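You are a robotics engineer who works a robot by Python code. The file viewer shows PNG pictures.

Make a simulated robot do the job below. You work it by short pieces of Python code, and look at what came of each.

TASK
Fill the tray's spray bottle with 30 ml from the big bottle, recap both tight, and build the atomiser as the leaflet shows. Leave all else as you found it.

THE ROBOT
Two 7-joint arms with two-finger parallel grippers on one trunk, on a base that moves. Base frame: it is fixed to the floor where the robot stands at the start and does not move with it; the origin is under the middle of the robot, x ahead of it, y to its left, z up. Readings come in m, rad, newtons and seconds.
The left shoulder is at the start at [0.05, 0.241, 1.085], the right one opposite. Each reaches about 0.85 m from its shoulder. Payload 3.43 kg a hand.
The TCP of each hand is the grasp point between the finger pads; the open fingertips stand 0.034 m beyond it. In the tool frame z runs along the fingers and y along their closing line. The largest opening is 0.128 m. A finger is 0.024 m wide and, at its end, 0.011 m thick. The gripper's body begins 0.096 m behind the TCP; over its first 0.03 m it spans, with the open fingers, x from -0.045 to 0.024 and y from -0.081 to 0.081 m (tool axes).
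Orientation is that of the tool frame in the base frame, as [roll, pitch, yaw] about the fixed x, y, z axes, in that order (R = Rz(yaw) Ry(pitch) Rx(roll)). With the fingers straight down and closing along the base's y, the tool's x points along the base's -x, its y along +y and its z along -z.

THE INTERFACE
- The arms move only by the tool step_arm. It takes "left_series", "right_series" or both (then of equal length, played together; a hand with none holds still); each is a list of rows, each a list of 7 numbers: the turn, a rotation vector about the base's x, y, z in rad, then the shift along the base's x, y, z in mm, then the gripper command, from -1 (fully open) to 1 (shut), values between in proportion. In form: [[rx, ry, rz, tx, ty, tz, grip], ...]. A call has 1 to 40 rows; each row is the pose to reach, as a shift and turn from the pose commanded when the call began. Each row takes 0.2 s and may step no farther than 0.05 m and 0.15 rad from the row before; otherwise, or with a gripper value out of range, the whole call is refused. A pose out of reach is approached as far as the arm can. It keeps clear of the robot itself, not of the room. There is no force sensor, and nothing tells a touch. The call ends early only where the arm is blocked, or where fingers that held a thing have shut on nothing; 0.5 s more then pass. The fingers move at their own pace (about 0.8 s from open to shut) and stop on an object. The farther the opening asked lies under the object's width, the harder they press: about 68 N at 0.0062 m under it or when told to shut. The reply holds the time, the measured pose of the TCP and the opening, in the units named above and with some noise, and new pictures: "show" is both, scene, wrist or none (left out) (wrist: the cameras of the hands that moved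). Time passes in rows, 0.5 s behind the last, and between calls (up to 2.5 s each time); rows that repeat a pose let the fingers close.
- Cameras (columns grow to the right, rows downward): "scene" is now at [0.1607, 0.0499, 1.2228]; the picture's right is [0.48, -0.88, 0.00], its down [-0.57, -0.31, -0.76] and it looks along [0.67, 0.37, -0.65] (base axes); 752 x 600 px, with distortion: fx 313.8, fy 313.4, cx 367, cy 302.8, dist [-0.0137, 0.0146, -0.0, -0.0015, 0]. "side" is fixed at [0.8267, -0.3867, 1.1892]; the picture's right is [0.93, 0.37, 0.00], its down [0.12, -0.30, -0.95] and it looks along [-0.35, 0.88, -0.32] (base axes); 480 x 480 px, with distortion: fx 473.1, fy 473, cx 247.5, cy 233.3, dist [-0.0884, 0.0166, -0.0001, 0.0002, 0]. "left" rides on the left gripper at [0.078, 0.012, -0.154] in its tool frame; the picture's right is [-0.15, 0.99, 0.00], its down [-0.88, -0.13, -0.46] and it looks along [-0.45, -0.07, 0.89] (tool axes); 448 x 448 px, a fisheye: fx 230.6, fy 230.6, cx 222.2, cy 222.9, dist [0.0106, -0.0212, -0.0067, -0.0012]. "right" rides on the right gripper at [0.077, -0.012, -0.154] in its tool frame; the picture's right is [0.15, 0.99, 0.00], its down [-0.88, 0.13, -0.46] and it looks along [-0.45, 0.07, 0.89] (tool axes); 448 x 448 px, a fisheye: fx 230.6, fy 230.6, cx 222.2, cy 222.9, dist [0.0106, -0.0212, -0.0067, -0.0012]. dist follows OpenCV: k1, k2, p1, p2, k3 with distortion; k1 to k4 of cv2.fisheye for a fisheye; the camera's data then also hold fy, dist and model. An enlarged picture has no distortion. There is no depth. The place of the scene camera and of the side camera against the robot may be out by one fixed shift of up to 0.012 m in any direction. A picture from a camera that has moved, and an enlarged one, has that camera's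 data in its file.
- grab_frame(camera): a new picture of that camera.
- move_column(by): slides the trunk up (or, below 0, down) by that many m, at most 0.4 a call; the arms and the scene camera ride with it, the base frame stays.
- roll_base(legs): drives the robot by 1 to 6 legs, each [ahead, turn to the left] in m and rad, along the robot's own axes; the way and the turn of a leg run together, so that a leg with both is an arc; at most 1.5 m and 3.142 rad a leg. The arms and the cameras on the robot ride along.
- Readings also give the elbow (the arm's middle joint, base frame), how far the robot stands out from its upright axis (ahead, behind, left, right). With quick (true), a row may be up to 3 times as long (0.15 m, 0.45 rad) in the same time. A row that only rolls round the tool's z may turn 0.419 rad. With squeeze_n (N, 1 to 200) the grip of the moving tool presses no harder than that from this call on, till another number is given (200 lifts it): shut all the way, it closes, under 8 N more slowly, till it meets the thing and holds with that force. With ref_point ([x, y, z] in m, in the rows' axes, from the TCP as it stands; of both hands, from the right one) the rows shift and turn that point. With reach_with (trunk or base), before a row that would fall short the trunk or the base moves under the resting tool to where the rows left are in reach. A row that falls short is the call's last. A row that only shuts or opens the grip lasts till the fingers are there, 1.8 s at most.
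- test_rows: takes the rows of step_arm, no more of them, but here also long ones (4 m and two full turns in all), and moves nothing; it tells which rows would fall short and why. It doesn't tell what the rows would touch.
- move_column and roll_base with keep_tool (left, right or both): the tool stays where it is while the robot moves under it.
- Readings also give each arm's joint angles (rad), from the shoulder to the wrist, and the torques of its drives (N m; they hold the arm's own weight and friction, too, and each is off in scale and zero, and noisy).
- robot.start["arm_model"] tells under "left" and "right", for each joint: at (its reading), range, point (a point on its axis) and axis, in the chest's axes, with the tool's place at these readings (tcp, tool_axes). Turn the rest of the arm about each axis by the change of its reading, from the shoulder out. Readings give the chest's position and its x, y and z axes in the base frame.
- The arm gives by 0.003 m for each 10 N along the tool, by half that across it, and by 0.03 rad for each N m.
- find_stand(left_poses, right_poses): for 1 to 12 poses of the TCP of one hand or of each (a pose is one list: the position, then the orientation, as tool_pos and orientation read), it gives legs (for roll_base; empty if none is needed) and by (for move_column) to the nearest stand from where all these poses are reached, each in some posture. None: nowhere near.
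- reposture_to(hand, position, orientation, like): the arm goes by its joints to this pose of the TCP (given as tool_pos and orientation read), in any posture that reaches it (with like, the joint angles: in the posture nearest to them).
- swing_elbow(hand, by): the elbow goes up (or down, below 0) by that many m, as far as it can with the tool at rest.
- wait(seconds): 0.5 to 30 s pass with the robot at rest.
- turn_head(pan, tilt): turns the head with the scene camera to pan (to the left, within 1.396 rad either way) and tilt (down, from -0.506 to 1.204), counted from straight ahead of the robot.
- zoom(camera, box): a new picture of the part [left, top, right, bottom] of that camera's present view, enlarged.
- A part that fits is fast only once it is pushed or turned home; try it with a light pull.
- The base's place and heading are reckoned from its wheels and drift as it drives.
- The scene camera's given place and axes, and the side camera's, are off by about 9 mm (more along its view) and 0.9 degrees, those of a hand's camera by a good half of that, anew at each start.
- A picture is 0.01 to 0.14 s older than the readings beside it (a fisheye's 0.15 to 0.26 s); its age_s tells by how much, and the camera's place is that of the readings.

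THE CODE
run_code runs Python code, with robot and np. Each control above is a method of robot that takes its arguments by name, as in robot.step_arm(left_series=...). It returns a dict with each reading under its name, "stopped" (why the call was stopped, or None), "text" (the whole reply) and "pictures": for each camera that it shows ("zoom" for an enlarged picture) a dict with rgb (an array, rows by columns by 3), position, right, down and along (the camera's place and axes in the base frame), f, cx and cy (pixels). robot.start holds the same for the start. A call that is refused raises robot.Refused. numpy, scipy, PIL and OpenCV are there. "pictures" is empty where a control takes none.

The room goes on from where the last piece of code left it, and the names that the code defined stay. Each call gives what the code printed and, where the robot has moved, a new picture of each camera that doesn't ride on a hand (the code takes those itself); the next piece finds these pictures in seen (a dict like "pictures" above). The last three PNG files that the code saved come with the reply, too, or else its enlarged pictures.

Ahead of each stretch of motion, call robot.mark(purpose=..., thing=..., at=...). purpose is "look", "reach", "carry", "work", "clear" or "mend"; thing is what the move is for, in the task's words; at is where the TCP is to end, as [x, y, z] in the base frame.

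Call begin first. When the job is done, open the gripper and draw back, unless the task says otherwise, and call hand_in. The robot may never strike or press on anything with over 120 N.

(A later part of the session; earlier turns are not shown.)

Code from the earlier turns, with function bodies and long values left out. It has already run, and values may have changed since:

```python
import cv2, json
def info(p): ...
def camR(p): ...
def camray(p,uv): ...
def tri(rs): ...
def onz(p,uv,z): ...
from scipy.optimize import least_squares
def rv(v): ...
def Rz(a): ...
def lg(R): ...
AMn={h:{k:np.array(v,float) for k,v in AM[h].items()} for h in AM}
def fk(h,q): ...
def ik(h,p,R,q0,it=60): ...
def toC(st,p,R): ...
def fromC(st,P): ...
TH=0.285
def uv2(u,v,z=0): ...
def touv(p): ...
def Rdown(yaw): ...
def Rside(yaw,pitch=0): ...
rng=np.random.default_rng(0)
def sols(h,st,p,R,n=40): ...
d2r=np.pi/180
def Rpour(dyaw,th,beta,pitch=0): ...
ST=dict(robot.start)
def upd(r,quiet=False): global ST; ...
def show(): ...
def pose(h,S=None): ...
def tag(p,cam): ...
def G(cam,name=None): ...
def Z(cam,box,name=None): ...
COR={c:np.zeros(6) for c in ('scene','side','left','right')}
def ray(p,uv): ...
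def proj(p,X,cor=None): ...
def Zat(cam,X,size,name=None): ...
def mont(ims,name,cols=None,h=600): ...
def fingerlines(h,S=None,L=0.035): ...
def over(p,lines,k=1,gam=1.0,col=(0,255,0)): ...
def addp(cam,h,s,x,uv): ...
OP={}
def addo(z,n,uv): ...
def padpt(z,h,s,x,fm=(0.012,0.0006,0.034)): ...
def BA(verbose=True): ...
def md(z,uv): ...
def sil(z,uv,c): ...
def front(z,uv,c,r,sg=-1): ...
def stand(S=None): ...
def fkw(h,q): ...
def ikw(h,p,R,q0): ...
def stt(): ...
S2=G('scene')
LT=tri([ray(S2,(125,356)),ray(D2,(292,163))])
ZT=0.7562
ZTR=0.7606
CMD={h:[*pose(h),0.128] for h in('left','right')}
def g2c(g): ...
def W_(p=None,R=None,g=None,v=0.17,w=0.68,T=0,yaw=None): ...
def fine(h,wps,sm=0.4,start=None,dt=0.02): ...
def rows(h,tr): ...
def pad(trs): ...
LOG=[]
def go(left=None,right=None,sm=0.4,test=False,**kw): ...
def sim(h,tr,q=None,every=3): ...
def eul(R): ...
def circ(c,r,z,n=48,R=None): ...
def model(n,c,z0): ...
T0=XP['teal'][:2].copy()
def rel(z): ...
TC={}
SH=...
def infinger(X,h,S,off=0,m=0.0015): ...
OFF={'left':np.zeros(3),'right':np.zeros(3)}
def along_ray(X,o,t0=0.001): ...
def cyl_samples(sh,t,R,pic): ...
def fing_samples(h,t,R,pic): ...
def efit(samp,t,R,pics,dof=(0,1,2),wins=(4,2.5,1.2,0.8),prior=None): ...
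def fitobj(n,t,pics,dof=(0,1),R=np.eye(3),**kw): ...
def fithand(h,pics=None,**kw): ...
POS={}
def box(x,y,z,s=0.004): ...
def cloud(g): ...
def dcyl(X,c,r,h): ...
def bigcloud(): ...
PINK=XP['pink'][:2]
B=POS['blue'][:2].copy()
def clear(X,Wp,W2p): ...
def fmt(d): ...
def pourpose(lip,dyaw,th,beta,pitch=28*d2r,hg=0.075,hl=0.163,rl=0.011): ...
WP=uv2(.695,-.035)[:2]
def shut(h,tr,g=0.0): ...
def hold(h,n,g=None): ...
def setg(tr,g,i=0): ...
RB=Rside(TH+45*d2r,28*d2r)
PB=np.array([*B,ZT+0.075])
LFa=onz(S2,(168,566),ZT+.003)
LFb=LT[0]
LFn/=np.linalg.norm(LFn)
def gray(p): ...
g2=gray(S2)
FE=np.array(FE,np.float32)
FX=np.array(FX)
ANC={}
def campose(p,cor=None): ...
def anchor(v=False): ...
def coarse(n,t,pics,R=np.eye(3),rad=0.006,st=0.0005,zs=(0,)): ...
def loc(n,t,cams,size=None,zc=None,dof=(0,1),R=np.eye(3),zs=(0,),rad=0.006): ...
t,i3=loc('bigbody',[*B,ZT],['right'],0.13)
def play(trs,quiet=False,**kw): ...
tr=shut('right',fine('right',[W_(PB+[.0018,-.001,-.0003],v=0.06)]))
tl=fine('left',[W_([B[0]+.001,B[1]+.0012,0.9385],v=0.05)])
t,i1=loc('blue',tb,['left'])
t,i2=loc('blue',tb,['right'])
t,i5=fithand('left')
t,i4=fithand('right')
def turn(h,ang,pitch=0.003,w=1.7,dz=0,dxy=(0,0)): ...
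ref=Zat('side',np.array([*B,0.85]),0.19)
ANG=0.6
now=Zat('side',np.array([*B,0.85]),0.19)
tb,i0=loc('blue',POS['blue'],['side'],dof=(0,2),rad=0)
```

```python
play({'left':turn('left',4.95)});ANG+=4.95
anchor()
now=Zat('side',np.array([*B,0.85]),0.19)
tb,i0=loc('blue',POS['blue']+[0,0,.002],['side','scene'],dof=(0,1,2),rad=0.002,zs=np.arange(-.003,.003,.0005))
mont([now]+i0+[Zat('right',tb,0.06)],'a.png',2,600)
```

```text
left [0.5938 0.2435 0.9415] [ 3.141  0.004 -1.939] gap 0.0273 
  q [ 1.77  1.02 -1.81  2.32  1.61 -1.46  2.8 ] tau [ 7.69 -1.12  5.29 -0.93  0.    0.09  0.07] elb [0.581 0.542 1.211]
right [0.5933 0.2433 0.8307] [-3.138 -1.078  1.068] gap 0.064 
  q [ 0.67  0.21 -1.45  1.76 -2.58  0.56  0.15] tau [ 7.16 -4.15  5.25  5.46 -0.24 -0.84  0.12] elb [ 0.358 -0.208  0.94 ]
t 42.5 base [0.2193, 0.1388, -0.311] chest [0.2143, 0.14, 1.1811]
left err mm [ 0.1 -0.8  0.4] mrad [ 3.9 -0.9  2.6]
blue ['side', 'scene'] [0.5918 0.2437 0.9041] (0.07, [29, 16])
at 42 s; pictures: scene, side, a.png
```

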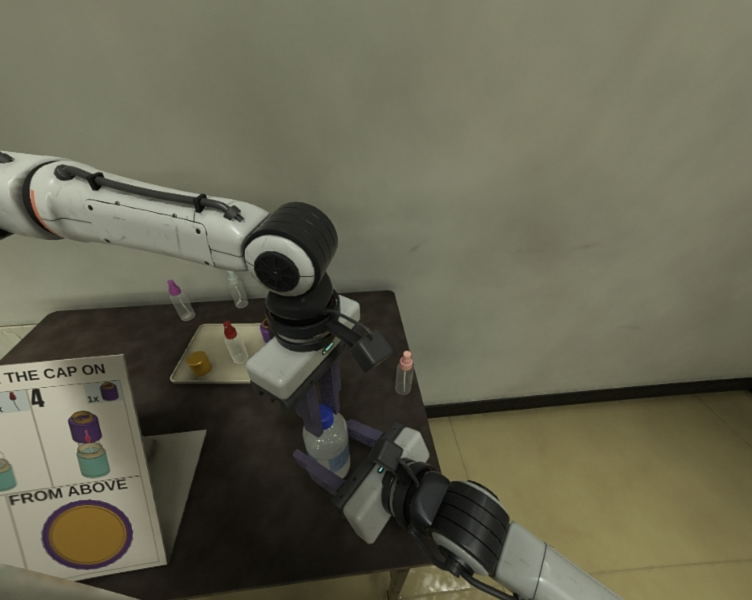

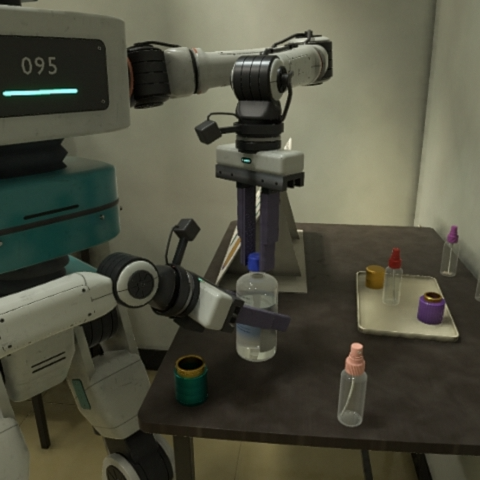

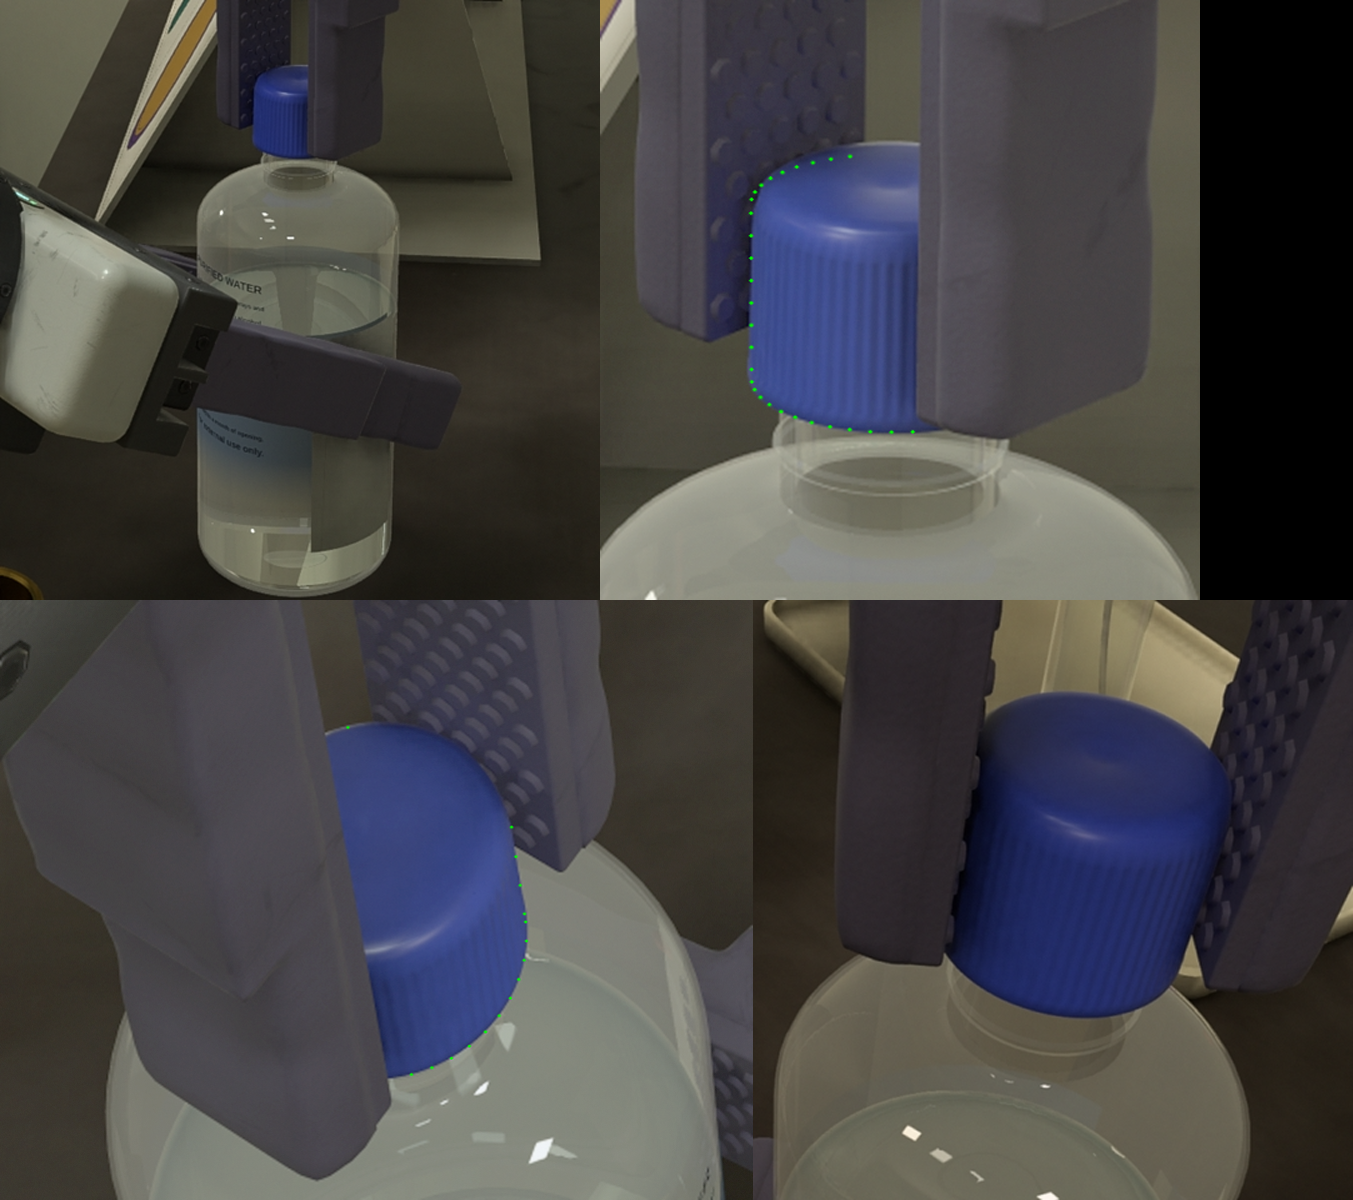

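```python
def shift(a,b,roi):
    x0,y0,x1,y1=roi;A=a['rgb'].astype(np.float32)**.5;Bm=b['rgb'].astype(np.float32)**.5
    m=cv2.matchTemplate(Bm,A[y0:y1,x0:x1],cv2.TM_CCOEFF_NORMED);_,mx,_,l=cv2.minMaxLoc(m);x,y=l
    dx=(m[y,x-1]-m[y,x+1])/(2*(m[y,x-1]-2*m[y,x]+m[y,x+1])) if 0<x<m.shape[1]-1 else 0
    dy=(m[y-1,x]-m[y+1,x])/(2*(m[y-1,x]-2*m[y,x]+m[y+1,x])) if 0<y<m.shape[0]-1 else 0
    return np.array([x+dx-x0,y+dy-y0]),round(mx,2)
NK=np.array([*B,0.895])
ref=Zat('side',NK,0.08)
go(left=[W_(CMD['left'][0]+[0,0,.003],v=0.01)],sm=0.1)
now=Zat('side',NK,0.08)
print('bottle px',shift(ref,now,(40,260,440,400)))
tb,i0=loc('blue',tb+[0,0,.002],['side'],dof=(0,2),rad=0.0,zs=np.arange(-.003,.003,.0005))
mont([ref,now],'a.png',2,600)
```

```text
left [0.5944 0.2433 0.9425] [ 3.14   0.003 -1.94 ] gap 0.0273 
  q [ 1.78  1.02 -1.8   2.32  1.61 -1.46  2.8 ] tau [ 9.56 -1.61  6.46 -0.85  0.25  0.07 -0.03] elb [0.579 0.545 1.212]
right [0.5923 0.2429 0.8323] [-3.14  -1.08   1.066] gap 0.064 
  q [ 0.67  0.21 -1.44  1.76 -2.58  0.56  0.16] tau [ 6.52 -2.76  4.38  4.32 -0.12 -0.48  0.11] elb [ 0.358 -0.208  0.94 ]
t 43.1 base [0.2193, 0.1388, -0.311] chest [0.2145, 0.14, 1.181]
left err mm [ 0.7 -1.  -1.6] mrad [3.4 0.4 1.6]
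bottle px (array([ 1.3221, -8.0839], dtype=float32), 0.99)
blue ['side'] [0.5919 0.2437 0.9056] (0.04, [27])
at 43 s; pictures: scene, side, a.png
```

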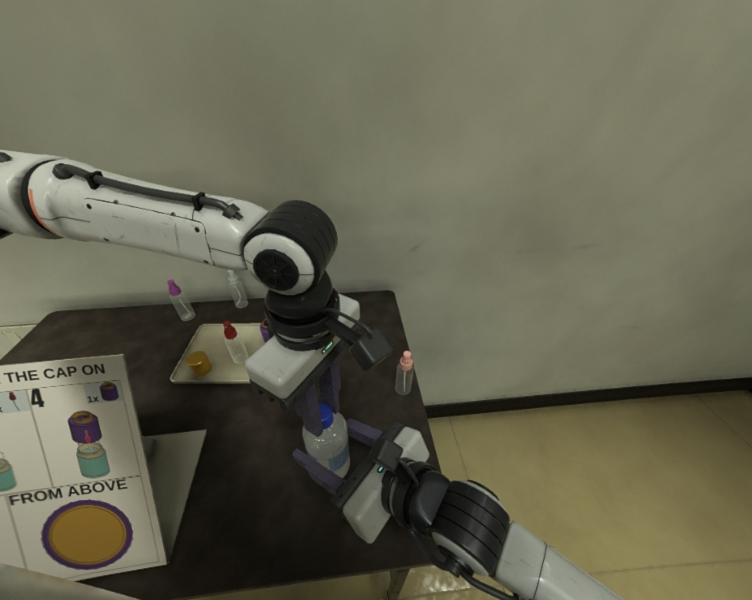

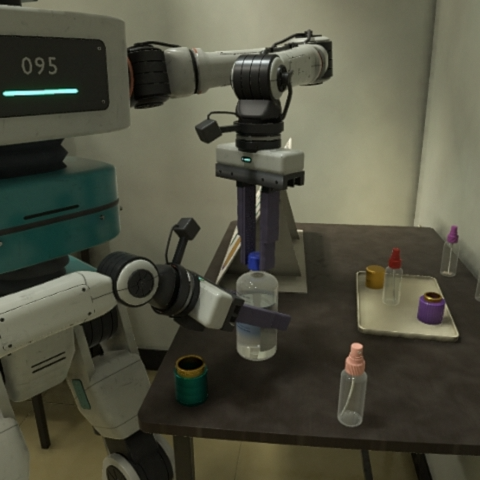

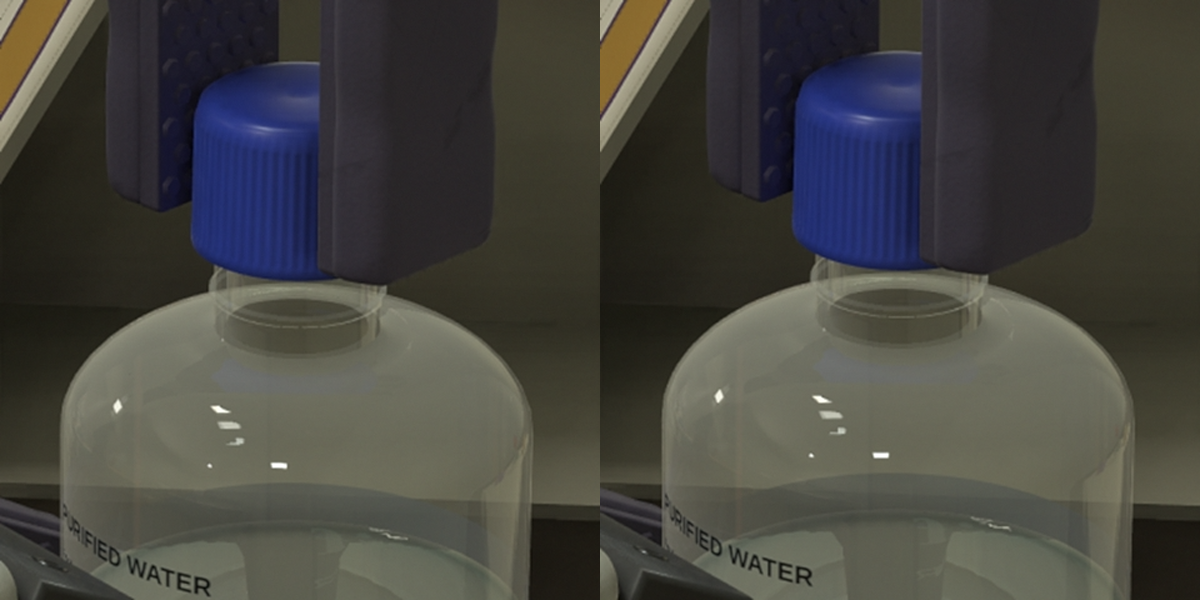

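```python
def rewind(h,ang,gap,dz=0,dxy=(0,0)):
    tr=hold(h,1,gap);return shut(h,tr+fine(h,[W_(CMD[h][0]+[dxy[0],dxy[1],dz],yaw=ang,w=1.95)],start=tr[-1]))
play({'left':rewind('left',-5.55,0.040,-0.003)},squeeze_n=40)
ref=Zat('side',NK,0.08)
play({'left':turn('left',4.1,dz=0.0025)});ANG+=4.1
now=Zat('side',NK,0.08)
print('bottle px',shift(ref,now,(40,260,440,400)))
tb,i0=loc('blue',tb+[0,0,.002],['side'],dof=(0,2),rad=0.0,zs=np.arange(-.003,.003,.0005))
mont([ref,now],'a.png',2,600)
```

```text
left [0.5941 0.2451 0.9411] [-3.141  0.003 -1.211] gap 0.0273 
  q [ 1.74  1.02 -1.78  2.32  1.6  -1.47 -2.75] tau [ 8.18 -1.35  5.36 -0.83  0.08  0.09  0.04] elb [0.583 0.542 1.208]
right [0.5932 0.2423 0.8317] [ 3.139 -1.077  1.071] gap 0.064 
  q [ 0.67  0.21 -1.44  1.76 -2.59  0.56  0.15] tau [ 7.05 -4.16  5.31  5.2  -0.07 -1.1   0.14] elb [ 0.356 -0.21   0.943]
t 48.9 base [0.2193, 0.1388, -0.311] chest [0.2144, 0.1399, 1.1808]
left err mm [ 0.4  0.8 -0. ] mrad [ 3.   0.5 -2.6]
left [0.5938 0.2442 0.9461] [-3.139 -0.002  2.891] gap 0.0273 
  q [ 1.73  1.02 -1.76  2.32  1.6  -1.48  1.35] tau [ 8.02 -1.22  5.59 -0.55 -0.02  0.07  0.1 ] elb [0.58  0.541 1.211]
right [0.5931 0.2423 0.8317] [ 3.139 -1.077  1.069] gap 0.064 
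  q [ 0.66  0.21 -1.45  1.74 -2.59  0.54  0.15] tau [ 6.88 -3.78  4.81  5.18 -0.14 -0.9   0.18] elb [ 0.353 -0.208  0.944]
t 52.1 base [0.2193, 0.1388, -0.311] chest [0.2146, 0.1395, 1.1851]
left err mm [ 0.1 -0.1  0.5] mrad [-2.   2.6 -0.6]
bottle px (array([-0.4535, -0.2168], dtype=float32), 0.99)
blue ['side'] [0.5928 0.2437 0.9088] (0.03, [24])
at 52 s; pictures: scene, side, a.png
```

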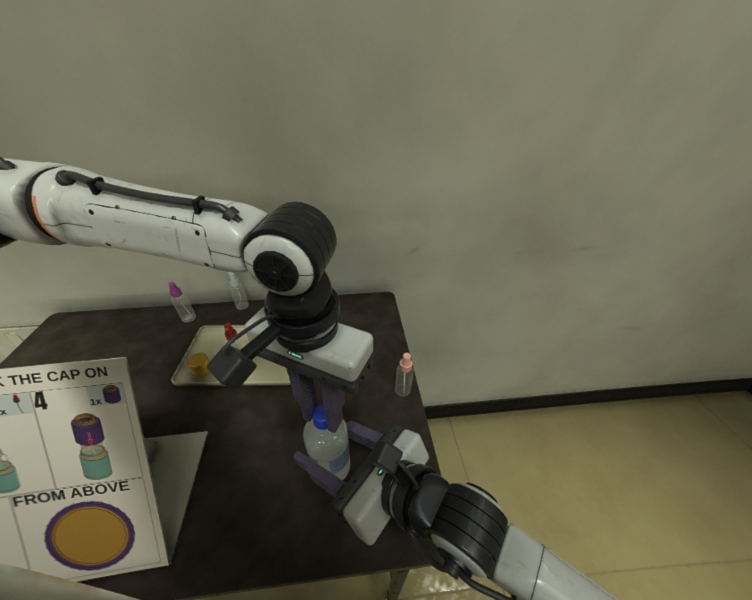

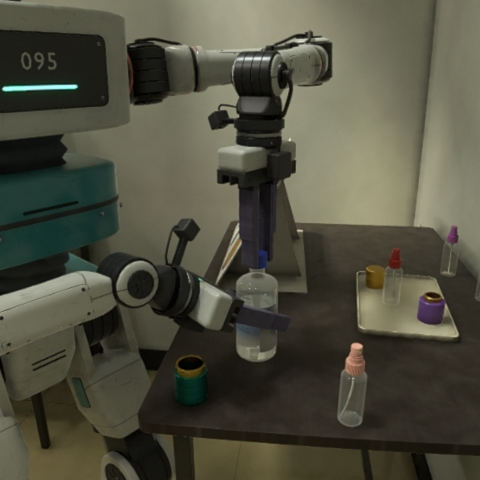

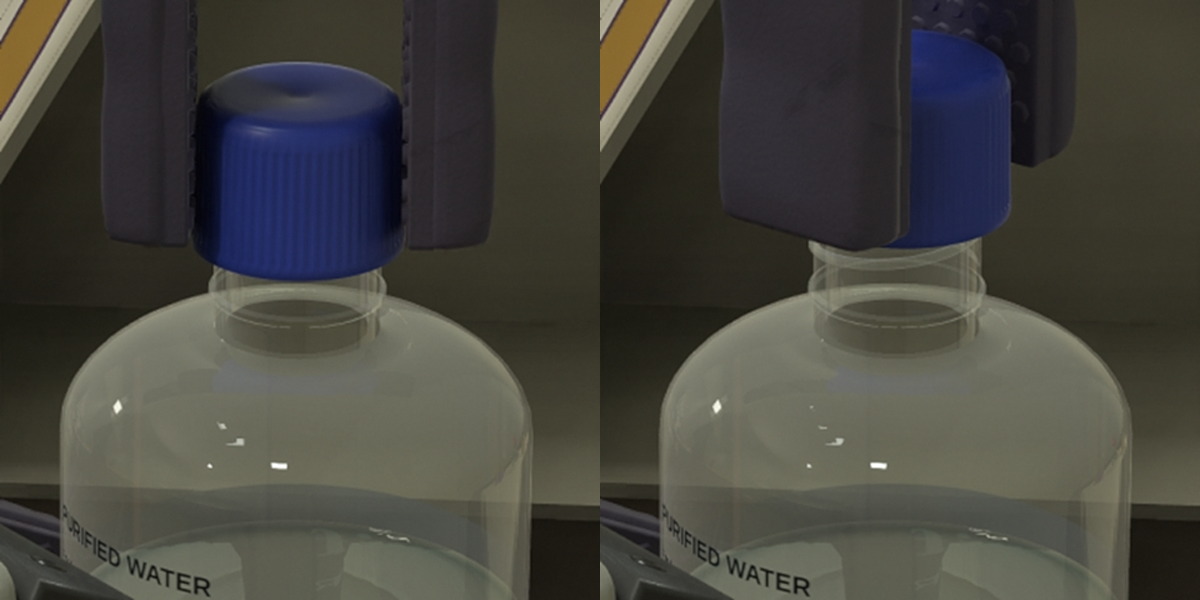

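```python
LE=np.vstack([LFb+np.linspace(0,.44,60)[:,None]*uv2(0,1),LFa+np.linspace(0,1,40)[:,None]*(LFb-LFa)])
def segd(X,a,b): s=np.clip((X-a)@(b-a)/((b-a)@(b-a)),0,1);return np.linalg.norm(X-a-s[:,None]*(b-a),axis=1).min()
THINGS={'teal':[POS['teal'][:2],.0224,.054],'spray':[POS['spray'][:2],.0162,.116],'pink':[PINK,.0162,.111],'big':[B,.0322,.14],'bigneck':[B,.0142,.167],'purple':[POS['purple'][:2],.023,.052],'gold':[POS['gold'][:2],.0195,.044]}
from scipy.spatial import cKDTree
LET=cKDTree(LE)
def check(trs,skip=()):
    trs,n=pad(trs);CL={}
    for h in('left','right'):
        tr=trs.get(h,[CMD[h]]*n);CL[h]=[]
        q=np.array(ST[h+'_joint angles']);lo,hi=AMn[h]['range'].T;m={}
        def put(k,v): m[k]=round(float(min(m.get(k,9),v)),3)
        for p,R,g in tr:
            X=cloud(g if g>0 else ST[h+'_finger_gap'])@R.T+p;CL[h].append(X[::3])
            if h not in trs: continue
            q,ok=ikw(h,p,R,q);P=fkw(h,q)[2];put('lim',min((q-lo).min(),(hi-q).min()) if ok else -1);put('j6',abs(q[5]))
            put('arm-leaf',min(segd(LE,P[3],P[5]),segd(LE,P[1],P[3]))-.05);put('hand-leaf',LET.query(X[::3])[0].min())
            U=touv(X);k=(U[:,0]>.49)&(U[:,1]>-.116)
            if k.any(): put('table',X[k,2].min()-ZT)
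            for nm,(c,r,hh) in THINGS.items():
                if nm not in skip: put(nm,dcyl(X,c,r,hh))
        if h in trs: print(h,n,'q',q.round(2),m)
    print('hand-hand',round(min(cKDTree(a).query(b)[0].min() for a,b in zip(CL['left'],CL['right'])),3))
CP=uv2(0.862,0.178)[:2];c0=CMD['left'][0]
lp=[W_(c0+[0,0,.035],v=0.06),W_([*(0.25*B+0.75*CP),0.95],yaw=-0.85),W_([*CP,0.885],yaw=-0.3),W_([*CP,0.812],yaw=-0.2),W_([*CP,ZTR+0.0372],v=0.035)]
trs=go(left=lp,test=True);check(trs)
z=OP['left2','teal'];c=fitobj('teal',coarse('teal',[*T0,ZTR],[z]),[z],wins=(1,.7))[0]
print('teal floor',[front(z,np.array(uv)*448/600,c,0.0169,1)-ZTR for uv in[(275,373),(340,350),(225,357)]])
```

```text
{'left': 19} every row is in reach
left 19 q [ 1.44  1.15 -1.88  1.52  1.54 -1.14 -0.9 ] {'lim': 0.192, 'j6': 1.138, 'arm-leaf': 0.065, 'hand-leaf': 0.092, 'table': 0.008, 'teal': 0.144, 'spray': 0.053, 'pink': 0.172, 'big': 0.018, 'bigneck': -0.001, 'purple': 0.029, 'gold': 0.126}
hand-hand 0.041
teal floor [0.0047999999999999154, 0.005099999999999993, 0.0033999999999999586]
at 52 s; pictures: scene, side
```

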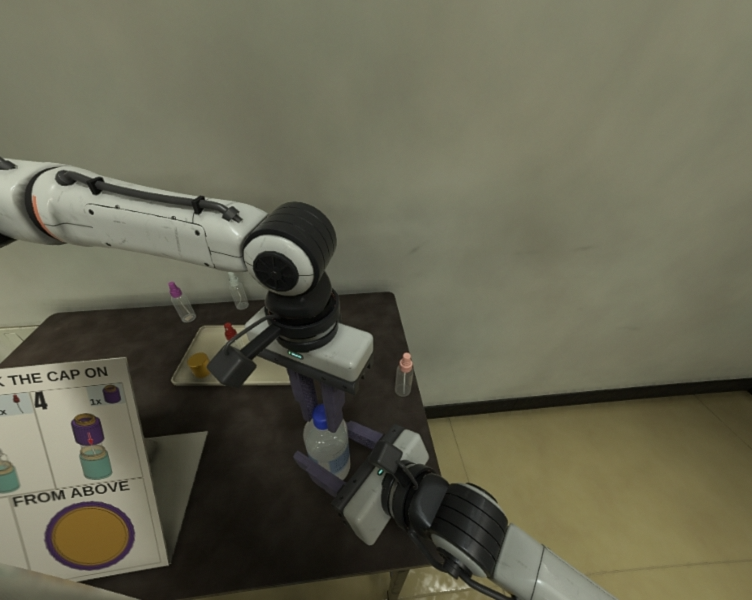

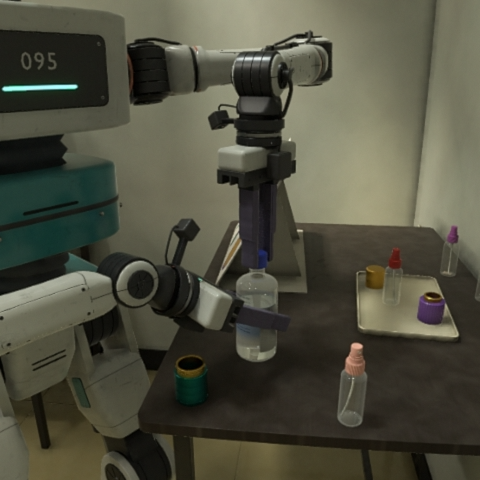

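```python
robot.mark(purpose='carry',thing="big bottle's cap",at=[*map(float,CP),0.798])
play(trs)
anchor(True)
tc,i0=loc('blue',[CP[0]-.002,CP[1],ZTR],['side','scene'],dof=(0,1,2),zs=np.arange(-.002,.003,.001))
t,i1=loc('blue',tc,['left']);print('cap in tool',(t-pose('left')[0])@pose('left')[1]*1000)
NP={c:Zat(c,np.array([*B,0.91]),0.05) for c in('side','scene','right')}
mont(i0+i1,'a.png',3,450);mont([over(NP[c],[],1,0.8) for c in NP],'b.png',3,599)
```

```text
left [0.7768 0.4138 0.7986] [-3.141  0.002  1.543] gap 0.0273 
  q [ 1.46  1.15 -1.9   1.52  1.55 -1.14 -0.91] tau [ 8.34 -0.28  5.47 -0.83  0.14  0.33  0.01] elb [0.551 0.57  1.163]
right [0.5932 0.2422 0.8317] [ 3.139 -1.077  1.071] gap 0.064 
  q [ 0.67  0.21 -1.45  1.75 -2.59  0.55  0.15] tau [ 7.56 -4.28  5.32  5.24 -0.04 -1.27  0.15] elb [ 0.357 -0.206  0.943]
t 56.1 base [0.2193, 0.1388, -0.311] chest [0.2128, 0.139, 1.1829]
left err mm [-0.4  0.6  0.8] mrad [-2.   0.6  1.4]
anchor 63 [ 0.1  0.2 -0.1  0.2 -0.1  0.2] 0.19
blue ['side', 'scene'] [0.7749 0.4132 0.7599] (0.1, [34, 18]) 
blue ['left'] [0.7767 0.4131 0.7599] (0.05, [28]) 
cap in tool [-0.6435 -0.0101 38.7274]
at 56 s; pictures: scene, side, a.png, b.png
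```

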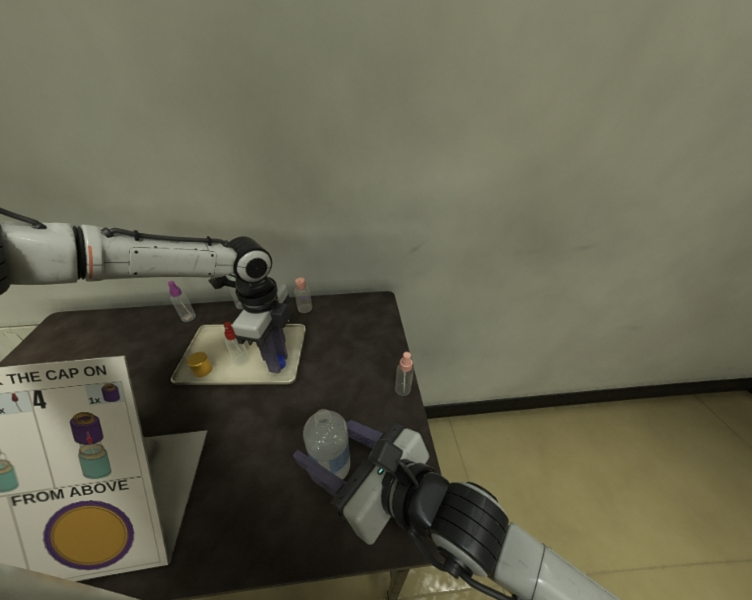

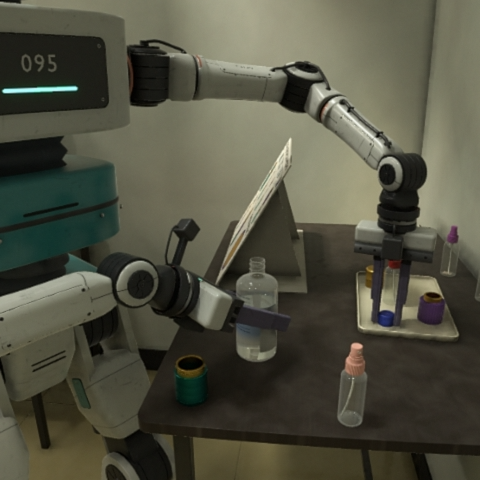

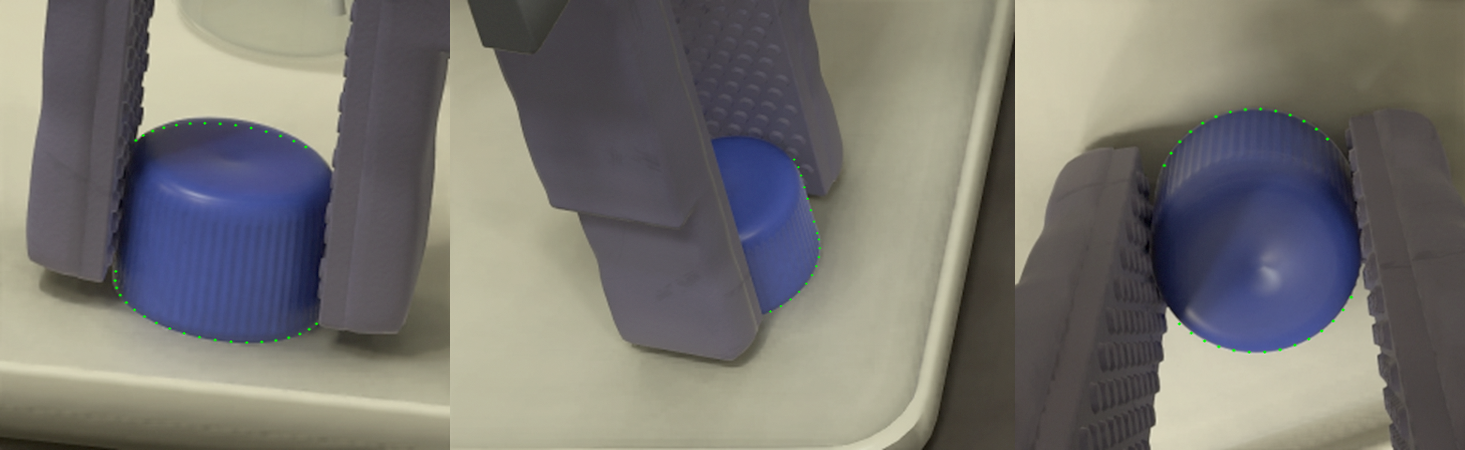

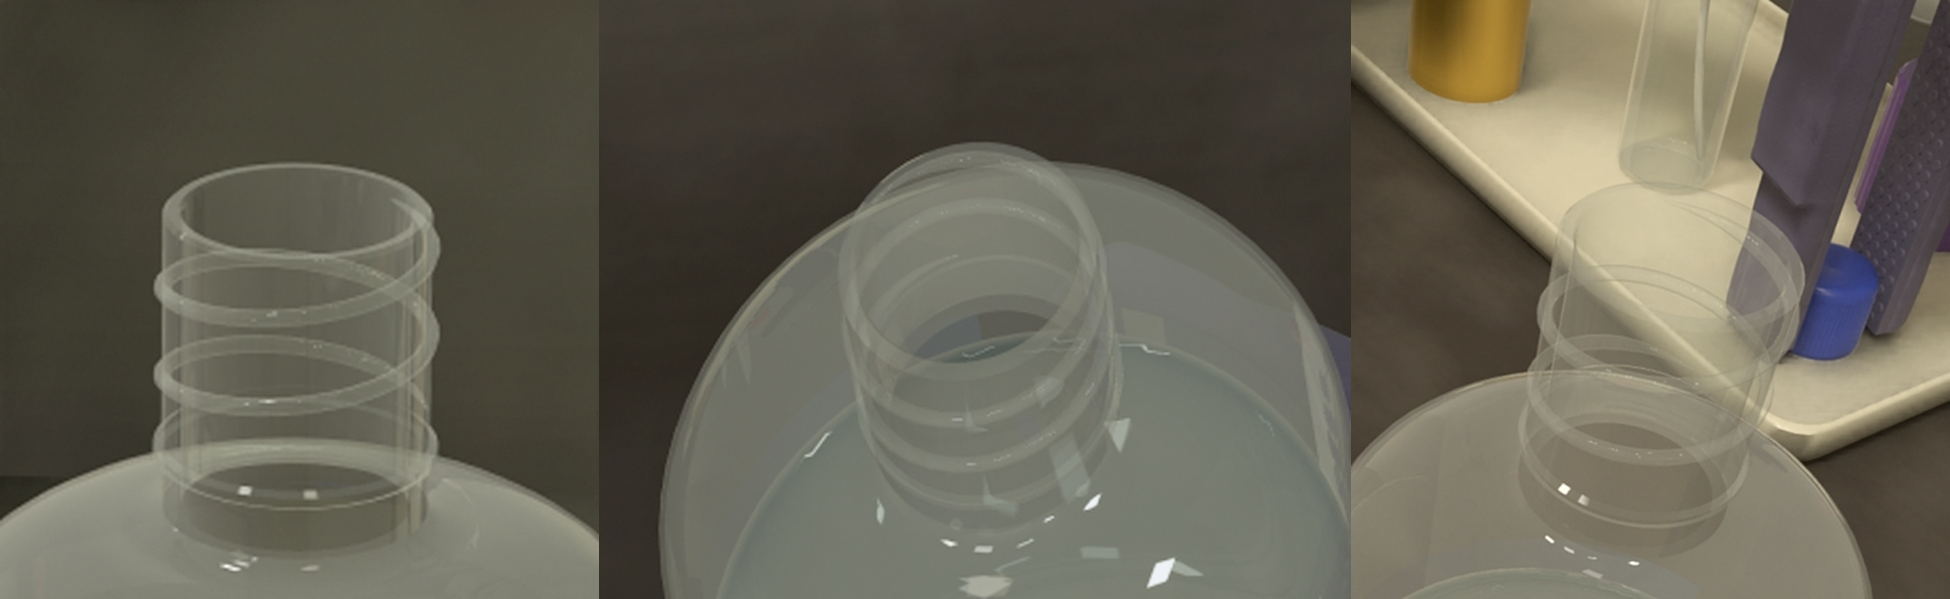

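```python
k=480/599;z=NP['side']
M0=tri([ray(z,np.array((297,213))*k),ray(NP['scene'],(371,254))]);print('mouth',M0,[sil(z,np.array(uv)*k,M0[0]) for uv in[(162,213),(433,213),(180,215),(414,213)]])
POS['bluecap']=tc
RW=Rside(TH+66*d2r,14*d2r);PW=np.array([*WP,ZT+0.052])-RW[:,2]*0.016
S_=POS['spray'][:2]
robot.mark(purpose='clear',thing="big bottle and its cap",at=CMD['left'][0].tolist())
play({'left':hold('left',1,0.042),'right':hold('right',1,0.09)},quiet=True)
lp=[W_([*CP,0.86]),W_([CP[0],CP[1]+.01,0.925],yaw=-0.25),W_([S_[0]+.002,S_[1],0.93],yaw=-0.35),W_([S_[0]+.002,S_[1],0.905],v=0.08)]
rp=[W_(PB-RB[:,2]*0.095,v=0.12),W_(uv2(0.62,-0.09,0.875),Rside(TH+60*d2r,22*d2r)),W_(PW-RW[:,2]*0.075+[0,0,.025],RW),W_(PW-RW[:,2]*0.065)]
trs=go(left=lp,right=rp,test=True);trs['right']=setg(trs['right'],0.058,6);check(trs)
```

```text
mouth (array([0.592 , 0.2435, 0.9182]), [0.0001, 0.0001]) [(0.0113, 0.9181), (0.0112, 0.9182), (0.0098, 0.9179), (0.0096, 0.9182)]
{'left': 10, 'right': 12} every row is in reach
left 12 q [ 1.68  1.38 -1.83  1.53  1.6  -1.42 -1.74] {'lim': 0.527, 'j6': 1.159, 'arm-leaf': 0.069, 'hand-leaf': 0.112, 'table': 0.017, 'teal': 0.295, 'spray': 0.003, 'pink': 0.216, 'big': 0.127, 'bigneck': 0.14, 'purple': 0.024, 'gold': 0.076}
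right 12 q [ 0.79  0.32 -1.22  1.11 -0.8   0.97 -1.73] {'lim': 0.289, 'j6': 0.117, 'arm-leaf': 0.349, 'hand-leaf': 0.176, 'table': 0.051, 'teal': 0.031, 'spray': 0.267, 'pink': 0.042, 'big': 0.011, 'bigneck': 0.029, 'purple': 0.267, 'gold': 0.306}
hand-hand 0.157
at 57 s; pictures: scene, side
```

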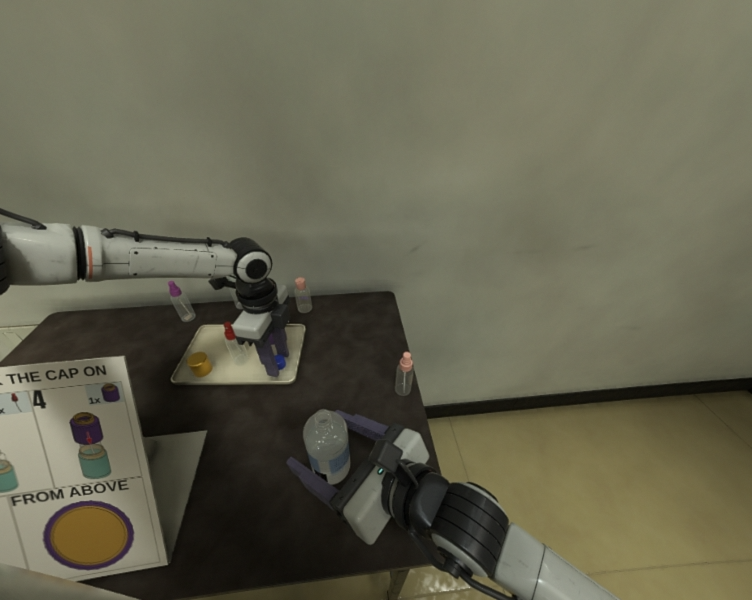

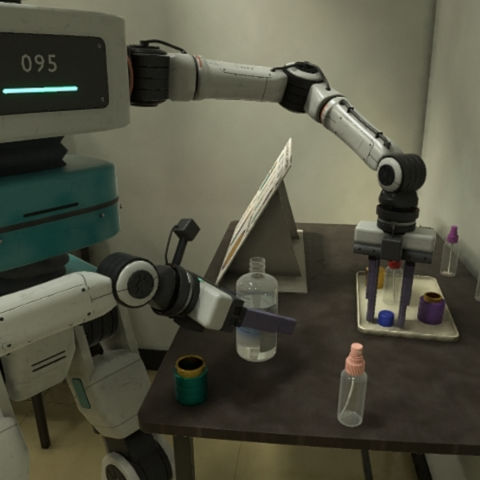

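```python
RM=Rside(TH+62*d2r,33*d2r);PM=uv2(0.595,-0.075,0.885)
rp=[W_(PB-RB[:,2]*0.095,v=0.12),W_(PM,RM,v=0.12,w=0.45),W_(PW-RW[:,2]*0.07+[0,0,.02],RW,v=0.12,w=0.45),W_(PW-RW[:,2]*0.065,v=0.1)]
lp=[W_([*CP,0.86],v=.12),W_([CP[0],CP[1]+.01,0.925],yaw=-0.25,v=.12),W_([S_[0]+.002,S_[1],0.93],yaw=-0.35,v=.12),W_([S_[0]+.002,S_[1],0.905],v=0.06)]
trs=go(left=lp,right=rp,test=True);trs['right']=setg(trs['right'],0.058,6);check(trs);sim('right',trs['right'],every=1)
```

```text
{'left': 13, 'right': 15} every row is in reach
left 15 q [ 1.68  1.38 -1.83  1.53  1.6  -1.42 -1.74] {'lim': 0.526, 'j6': 1.152, 'arm-leaf': 0.067, 'hand-leaf': 0.112, 'table': 0.014, 'teal': 0.294, 'spray': 0.003, 'pink': 0.215, 'big': 0.126, 'bigneck': 0.14, 'purple': 0.024, 'gold': 0.076}
right 15 q [ 0.81  0.33 -1.26  1.11 -0.76  0.95 -1.75] {'lim': 0.289, 'j6': 0.377, 'arm-leaf': 0.349, 'hand-leaf': 0.176, 'table': 0.051, 'teal': 0.031, 'spray': 0.267, 'pink': 0.042, 'big': 0.011, 'bigneck': 0.029, 'purple': 0.267, 'gold': 0.306}
hand-hand 0.156
0 True [ 0.67  0.23 -1.45  1.76 -2.57  0.54  0.15] elb [ 0.36 -0.21  0.94]
1 True [ 0.68  0.27 -1.44  1.83 -2.57  0.56  0.15] elb [ 0.35 -0.23  0.95]
2 True [ 0.68  0.34 -1.43  1.91 -2.56  0.58  0.16] elb [ 0.34 -0.24  0.95]
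3 True [ 0.68  0.41 -1.42  1.99 -2.55  0.6   0.17] elb [ 0.33 -0.26  0.96]
4 True [ 0.72  0.47 -1.43  2.05 -2.49  0.59  0.15] elb [ 0.33 -0.28  0.97]
5 True [ 0.85  0.53 -1.49  2.05 -2.31  0.53  0.06] elb [ 0.34 -0.3   1.  ]
6 True [ 1.04  0.57 -1.62  1.99 -1.98  0.42 -0.16] elb [ 0.36 -0.32  1.04]
7 True [ 1.2   0.58 -1.73  1.91 -1.52  0.38 -0.56] elb [ 0.38 -0.33  1.08]
8 True [ 1.17  0.59 -1.66  1.82 -1.22  0.48 -0.9 ] elb [ 0.37 -0.33  1.08]
9 True [ 1.06  0.57 -1.54  1.69 -1.06  0.59 -1.15] elb [ 0.37 -0.32  1.05]
10 True [ 0.95  0.52 -1.43  1.54 -0.94  0.69 -1.37] elb [ 0.36 -0.31  1.02]
11 True [ 0.88  0.45 -1.33  1.36 -0.83  0.81 -1.55] elb [ 0.36 -0.29  1.  ]
12 True [ 0.84  0.38 -1.27  1.21 -0.78  0.91 -1.68] elb [ 0.37 -0.27  0.99]
13 True [ 0.82  0.34 -1.26  1.13 -0.76  0.95 -1.74] elb [ 0.37 -0.25  0.98]
14 True [ 0.81  0.33 -1.26  1.11 -0.76  0.95 -1.75] elb [ 0.37 -0.25  0.98]
at 57 s; pictures: scene, side
```

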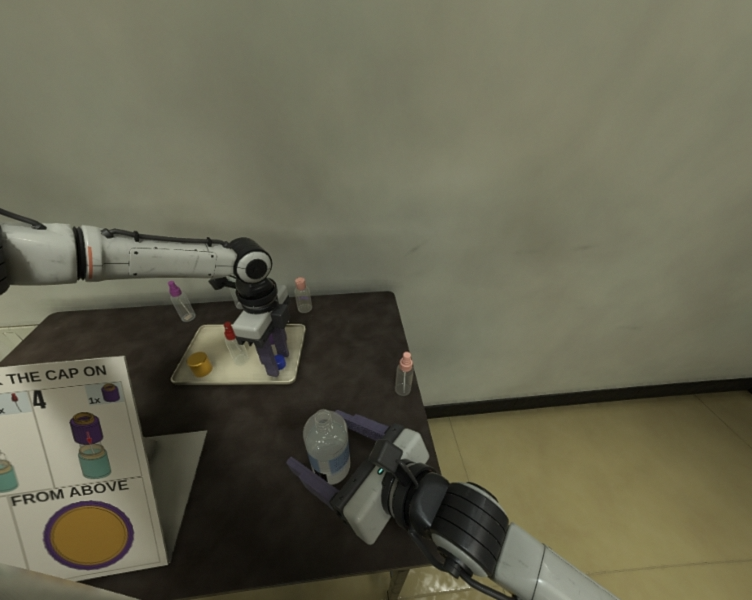

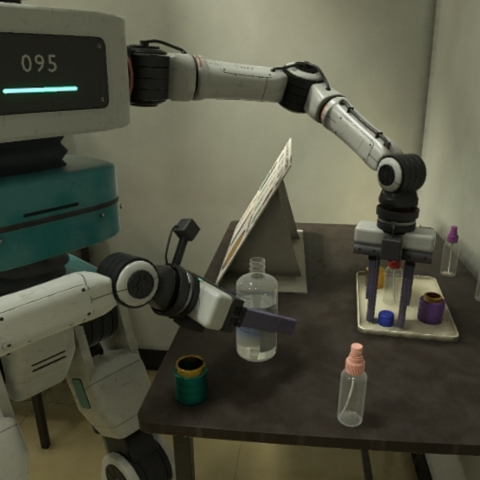

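```python
robot.mark(purpose='reach',thing="tray's spray bottle",at=[*map(float,S_),0.875])
play(trs)
anchor(True)
ts,i0=loc('spray',POS['spray'],['side','scene'],dof=(0,1,2),rad=0.002)
t,i1=loc('spray',ts,['left'],size=0.07,zc=0.08);d=t-pose('left')[0];print('spray rel TCP',d*1000)
tl_,i2=fithand('left');tr_,i3=fithand('right')
mont(i0+i1+i2+i3,'a.png',4,450)
```

```text
left [0.7758 0.5007 0.9055] [-3.139  0.002  0.939] gap 0.0424 
  q [ 1.67  1.38 -1.82  1.54  1.59 -1.42 -1.74] tau [ 7.96 -1.31  6.41 -0.77  0.11  0.09  0.06] elb [0.501 0.62  1.187]
right [0.6666 0.0841 0.8284] [-3.127 -1.327  1.425] gap 0.0581 
  q [ 0.78  0.32 -1.21  1.11 -0.81  0.97 -1.73] tau [11.63 -1.42  5.02  3.8   0.91  0.3   0.13] elb [ 0.366 -0.246  0.977]
t 60.3 base [0.2193, 0.1388, -0.311] chest [0.213, 0.1391, 1.1834]
left err mm [ 0.  -1.6  0.5] mrad [-0.1  3.3 -2.6]
right err mm [0.3 0.2 0.6] mrad [1.  3.4 2.2]
anchor 63 [-0.1 -0.2  0.1 -0.3  0.  -0.3] 0.15
spray ['side', 'scene'] [0.7737 0.5021 0.7613] (0.17, [142, 119]) 
spray ['left'] [0.7757 0.5009 0.7613] (0.15, [84]) 
spray rel TCP [  -0.1042    0.1855 -144.2084]
left true [0.7744 0.5023 0.9054] true-read [-1.4  1.6 -0.1] true-cmd [-1.4  0.   0.4] (0.14, [102, 107])
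right true [0.6648 0.0842 0.8274] true-read [-1.8  0.1 -1. ] true-cmd [-1.6  0.3 -0.4] (0.1, [103, 103])
at 60 s; pictures: scene, side, a.png
```

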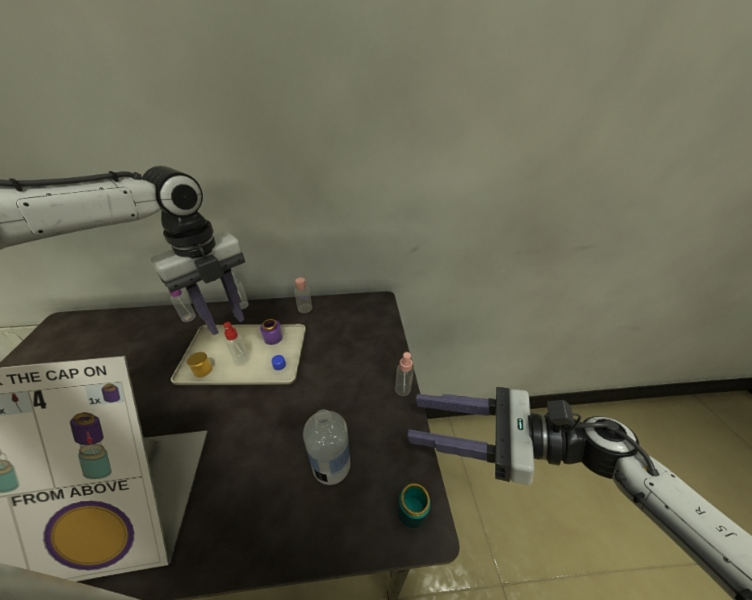

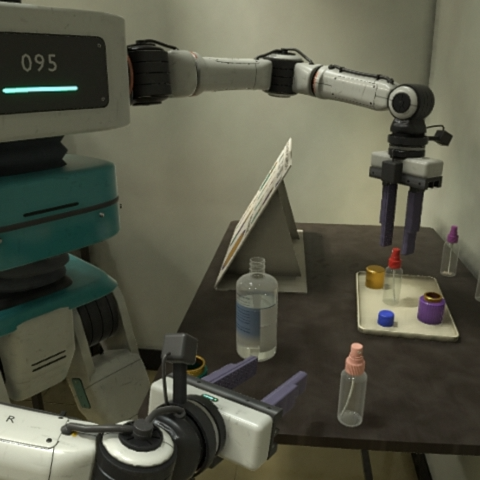

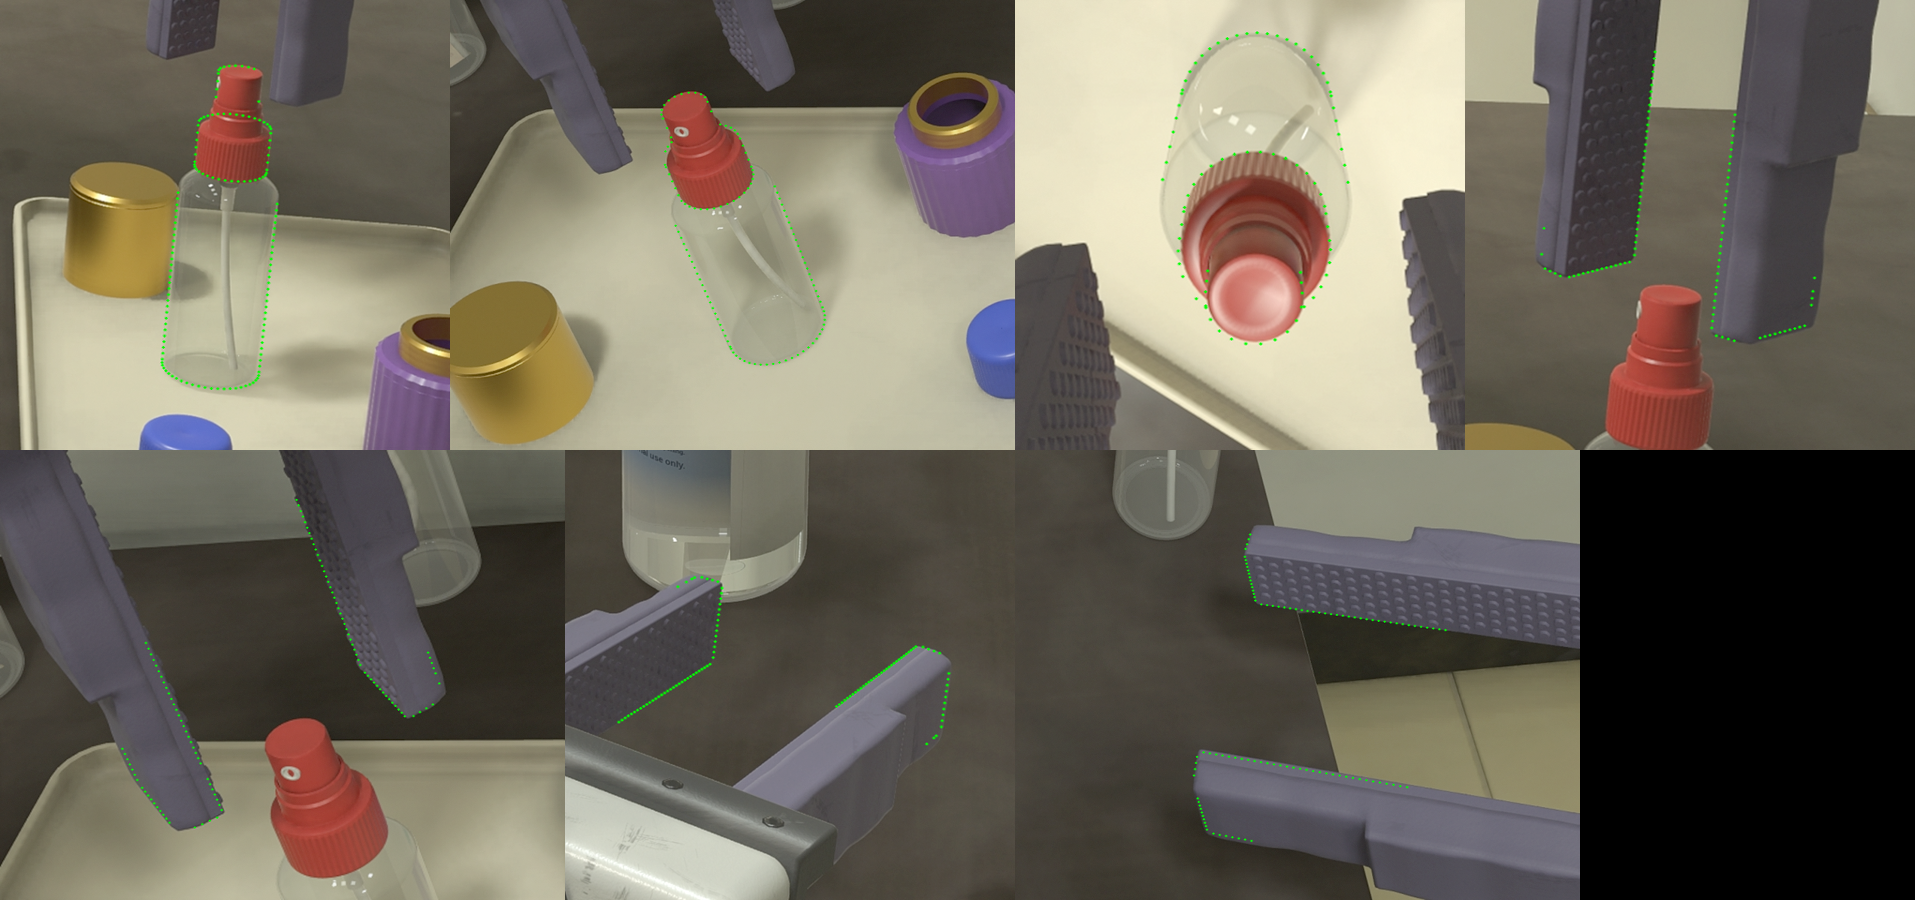

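```python
c0=CMD['left'][0]
play({'left':shut('left',fine('left',[W_([c0[0]-.0002,c0[1],0.874],v=0.06)]))},squeeze_n=35)
assert 0.02<ST['left_finger_gap']<0.025
c0=CMD['left'][0];Wc=WP+[.0018,0]
lp=[W_(c0+[0,0,.06],v=0.12,yaw=-0.1),W_([*(Wc+[.004,.015]),0.925],yaw=-1.55,v=0.16),W_([*Wc,0.882],yaw=-0.25),W_([*Wc,0.874-0.0044],v=0.03)]
trs=go(left=lp,test=True);check(trs,skip=('spray',))
```

```text
left [0.775  0.5019 0.8742] [-3.139  0.002  0.939] gap 0.0222 
  q [ 1.6   1.37 -1.84  1.52  1.59 -1.33 -1.74] tau [ 7.6  -0.98  6.11 -0.95  0.1   0.1   0.09] elb [0.507 0.615 1.183]
right [0.6667 0.0844 0.8287] [-3.13  -1.325  1.427] gap 0.0581 
  q [ 0.79  0.32 -1.21  1.11 -0.81  0.97 -1.73] tau [10.99 -1.28  5.18  3.89  0.88  0.19  0.16] elb [ 0.372 -0.247  0.977]
t 63.3 base [0.2193, 0.1388, -0.311] chest [0.213, 0.1391, 1.1834]
left err mm [-0.6 -0.4  0.2] mrad [-0.1  3.3 -2.6]
{'left': 20} every row is in reach
left 20 q [ 1.56  0.69 -1.8   1.84  1.49 -1.34 -2.63] {'lim': 0.372, 'j6': 1.342, 'arm-leaf': 0.093, 'hand-leaf': 0.104, 'table': 0.079, 'teal': 0.1, 'pink': 0.044, 'big': 0.058, 'bigneck': 0.072, 'purple': 0.055, 'gold': 0.059}
hand-hand 0.037
at 63 s; pictures: scene, side
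```

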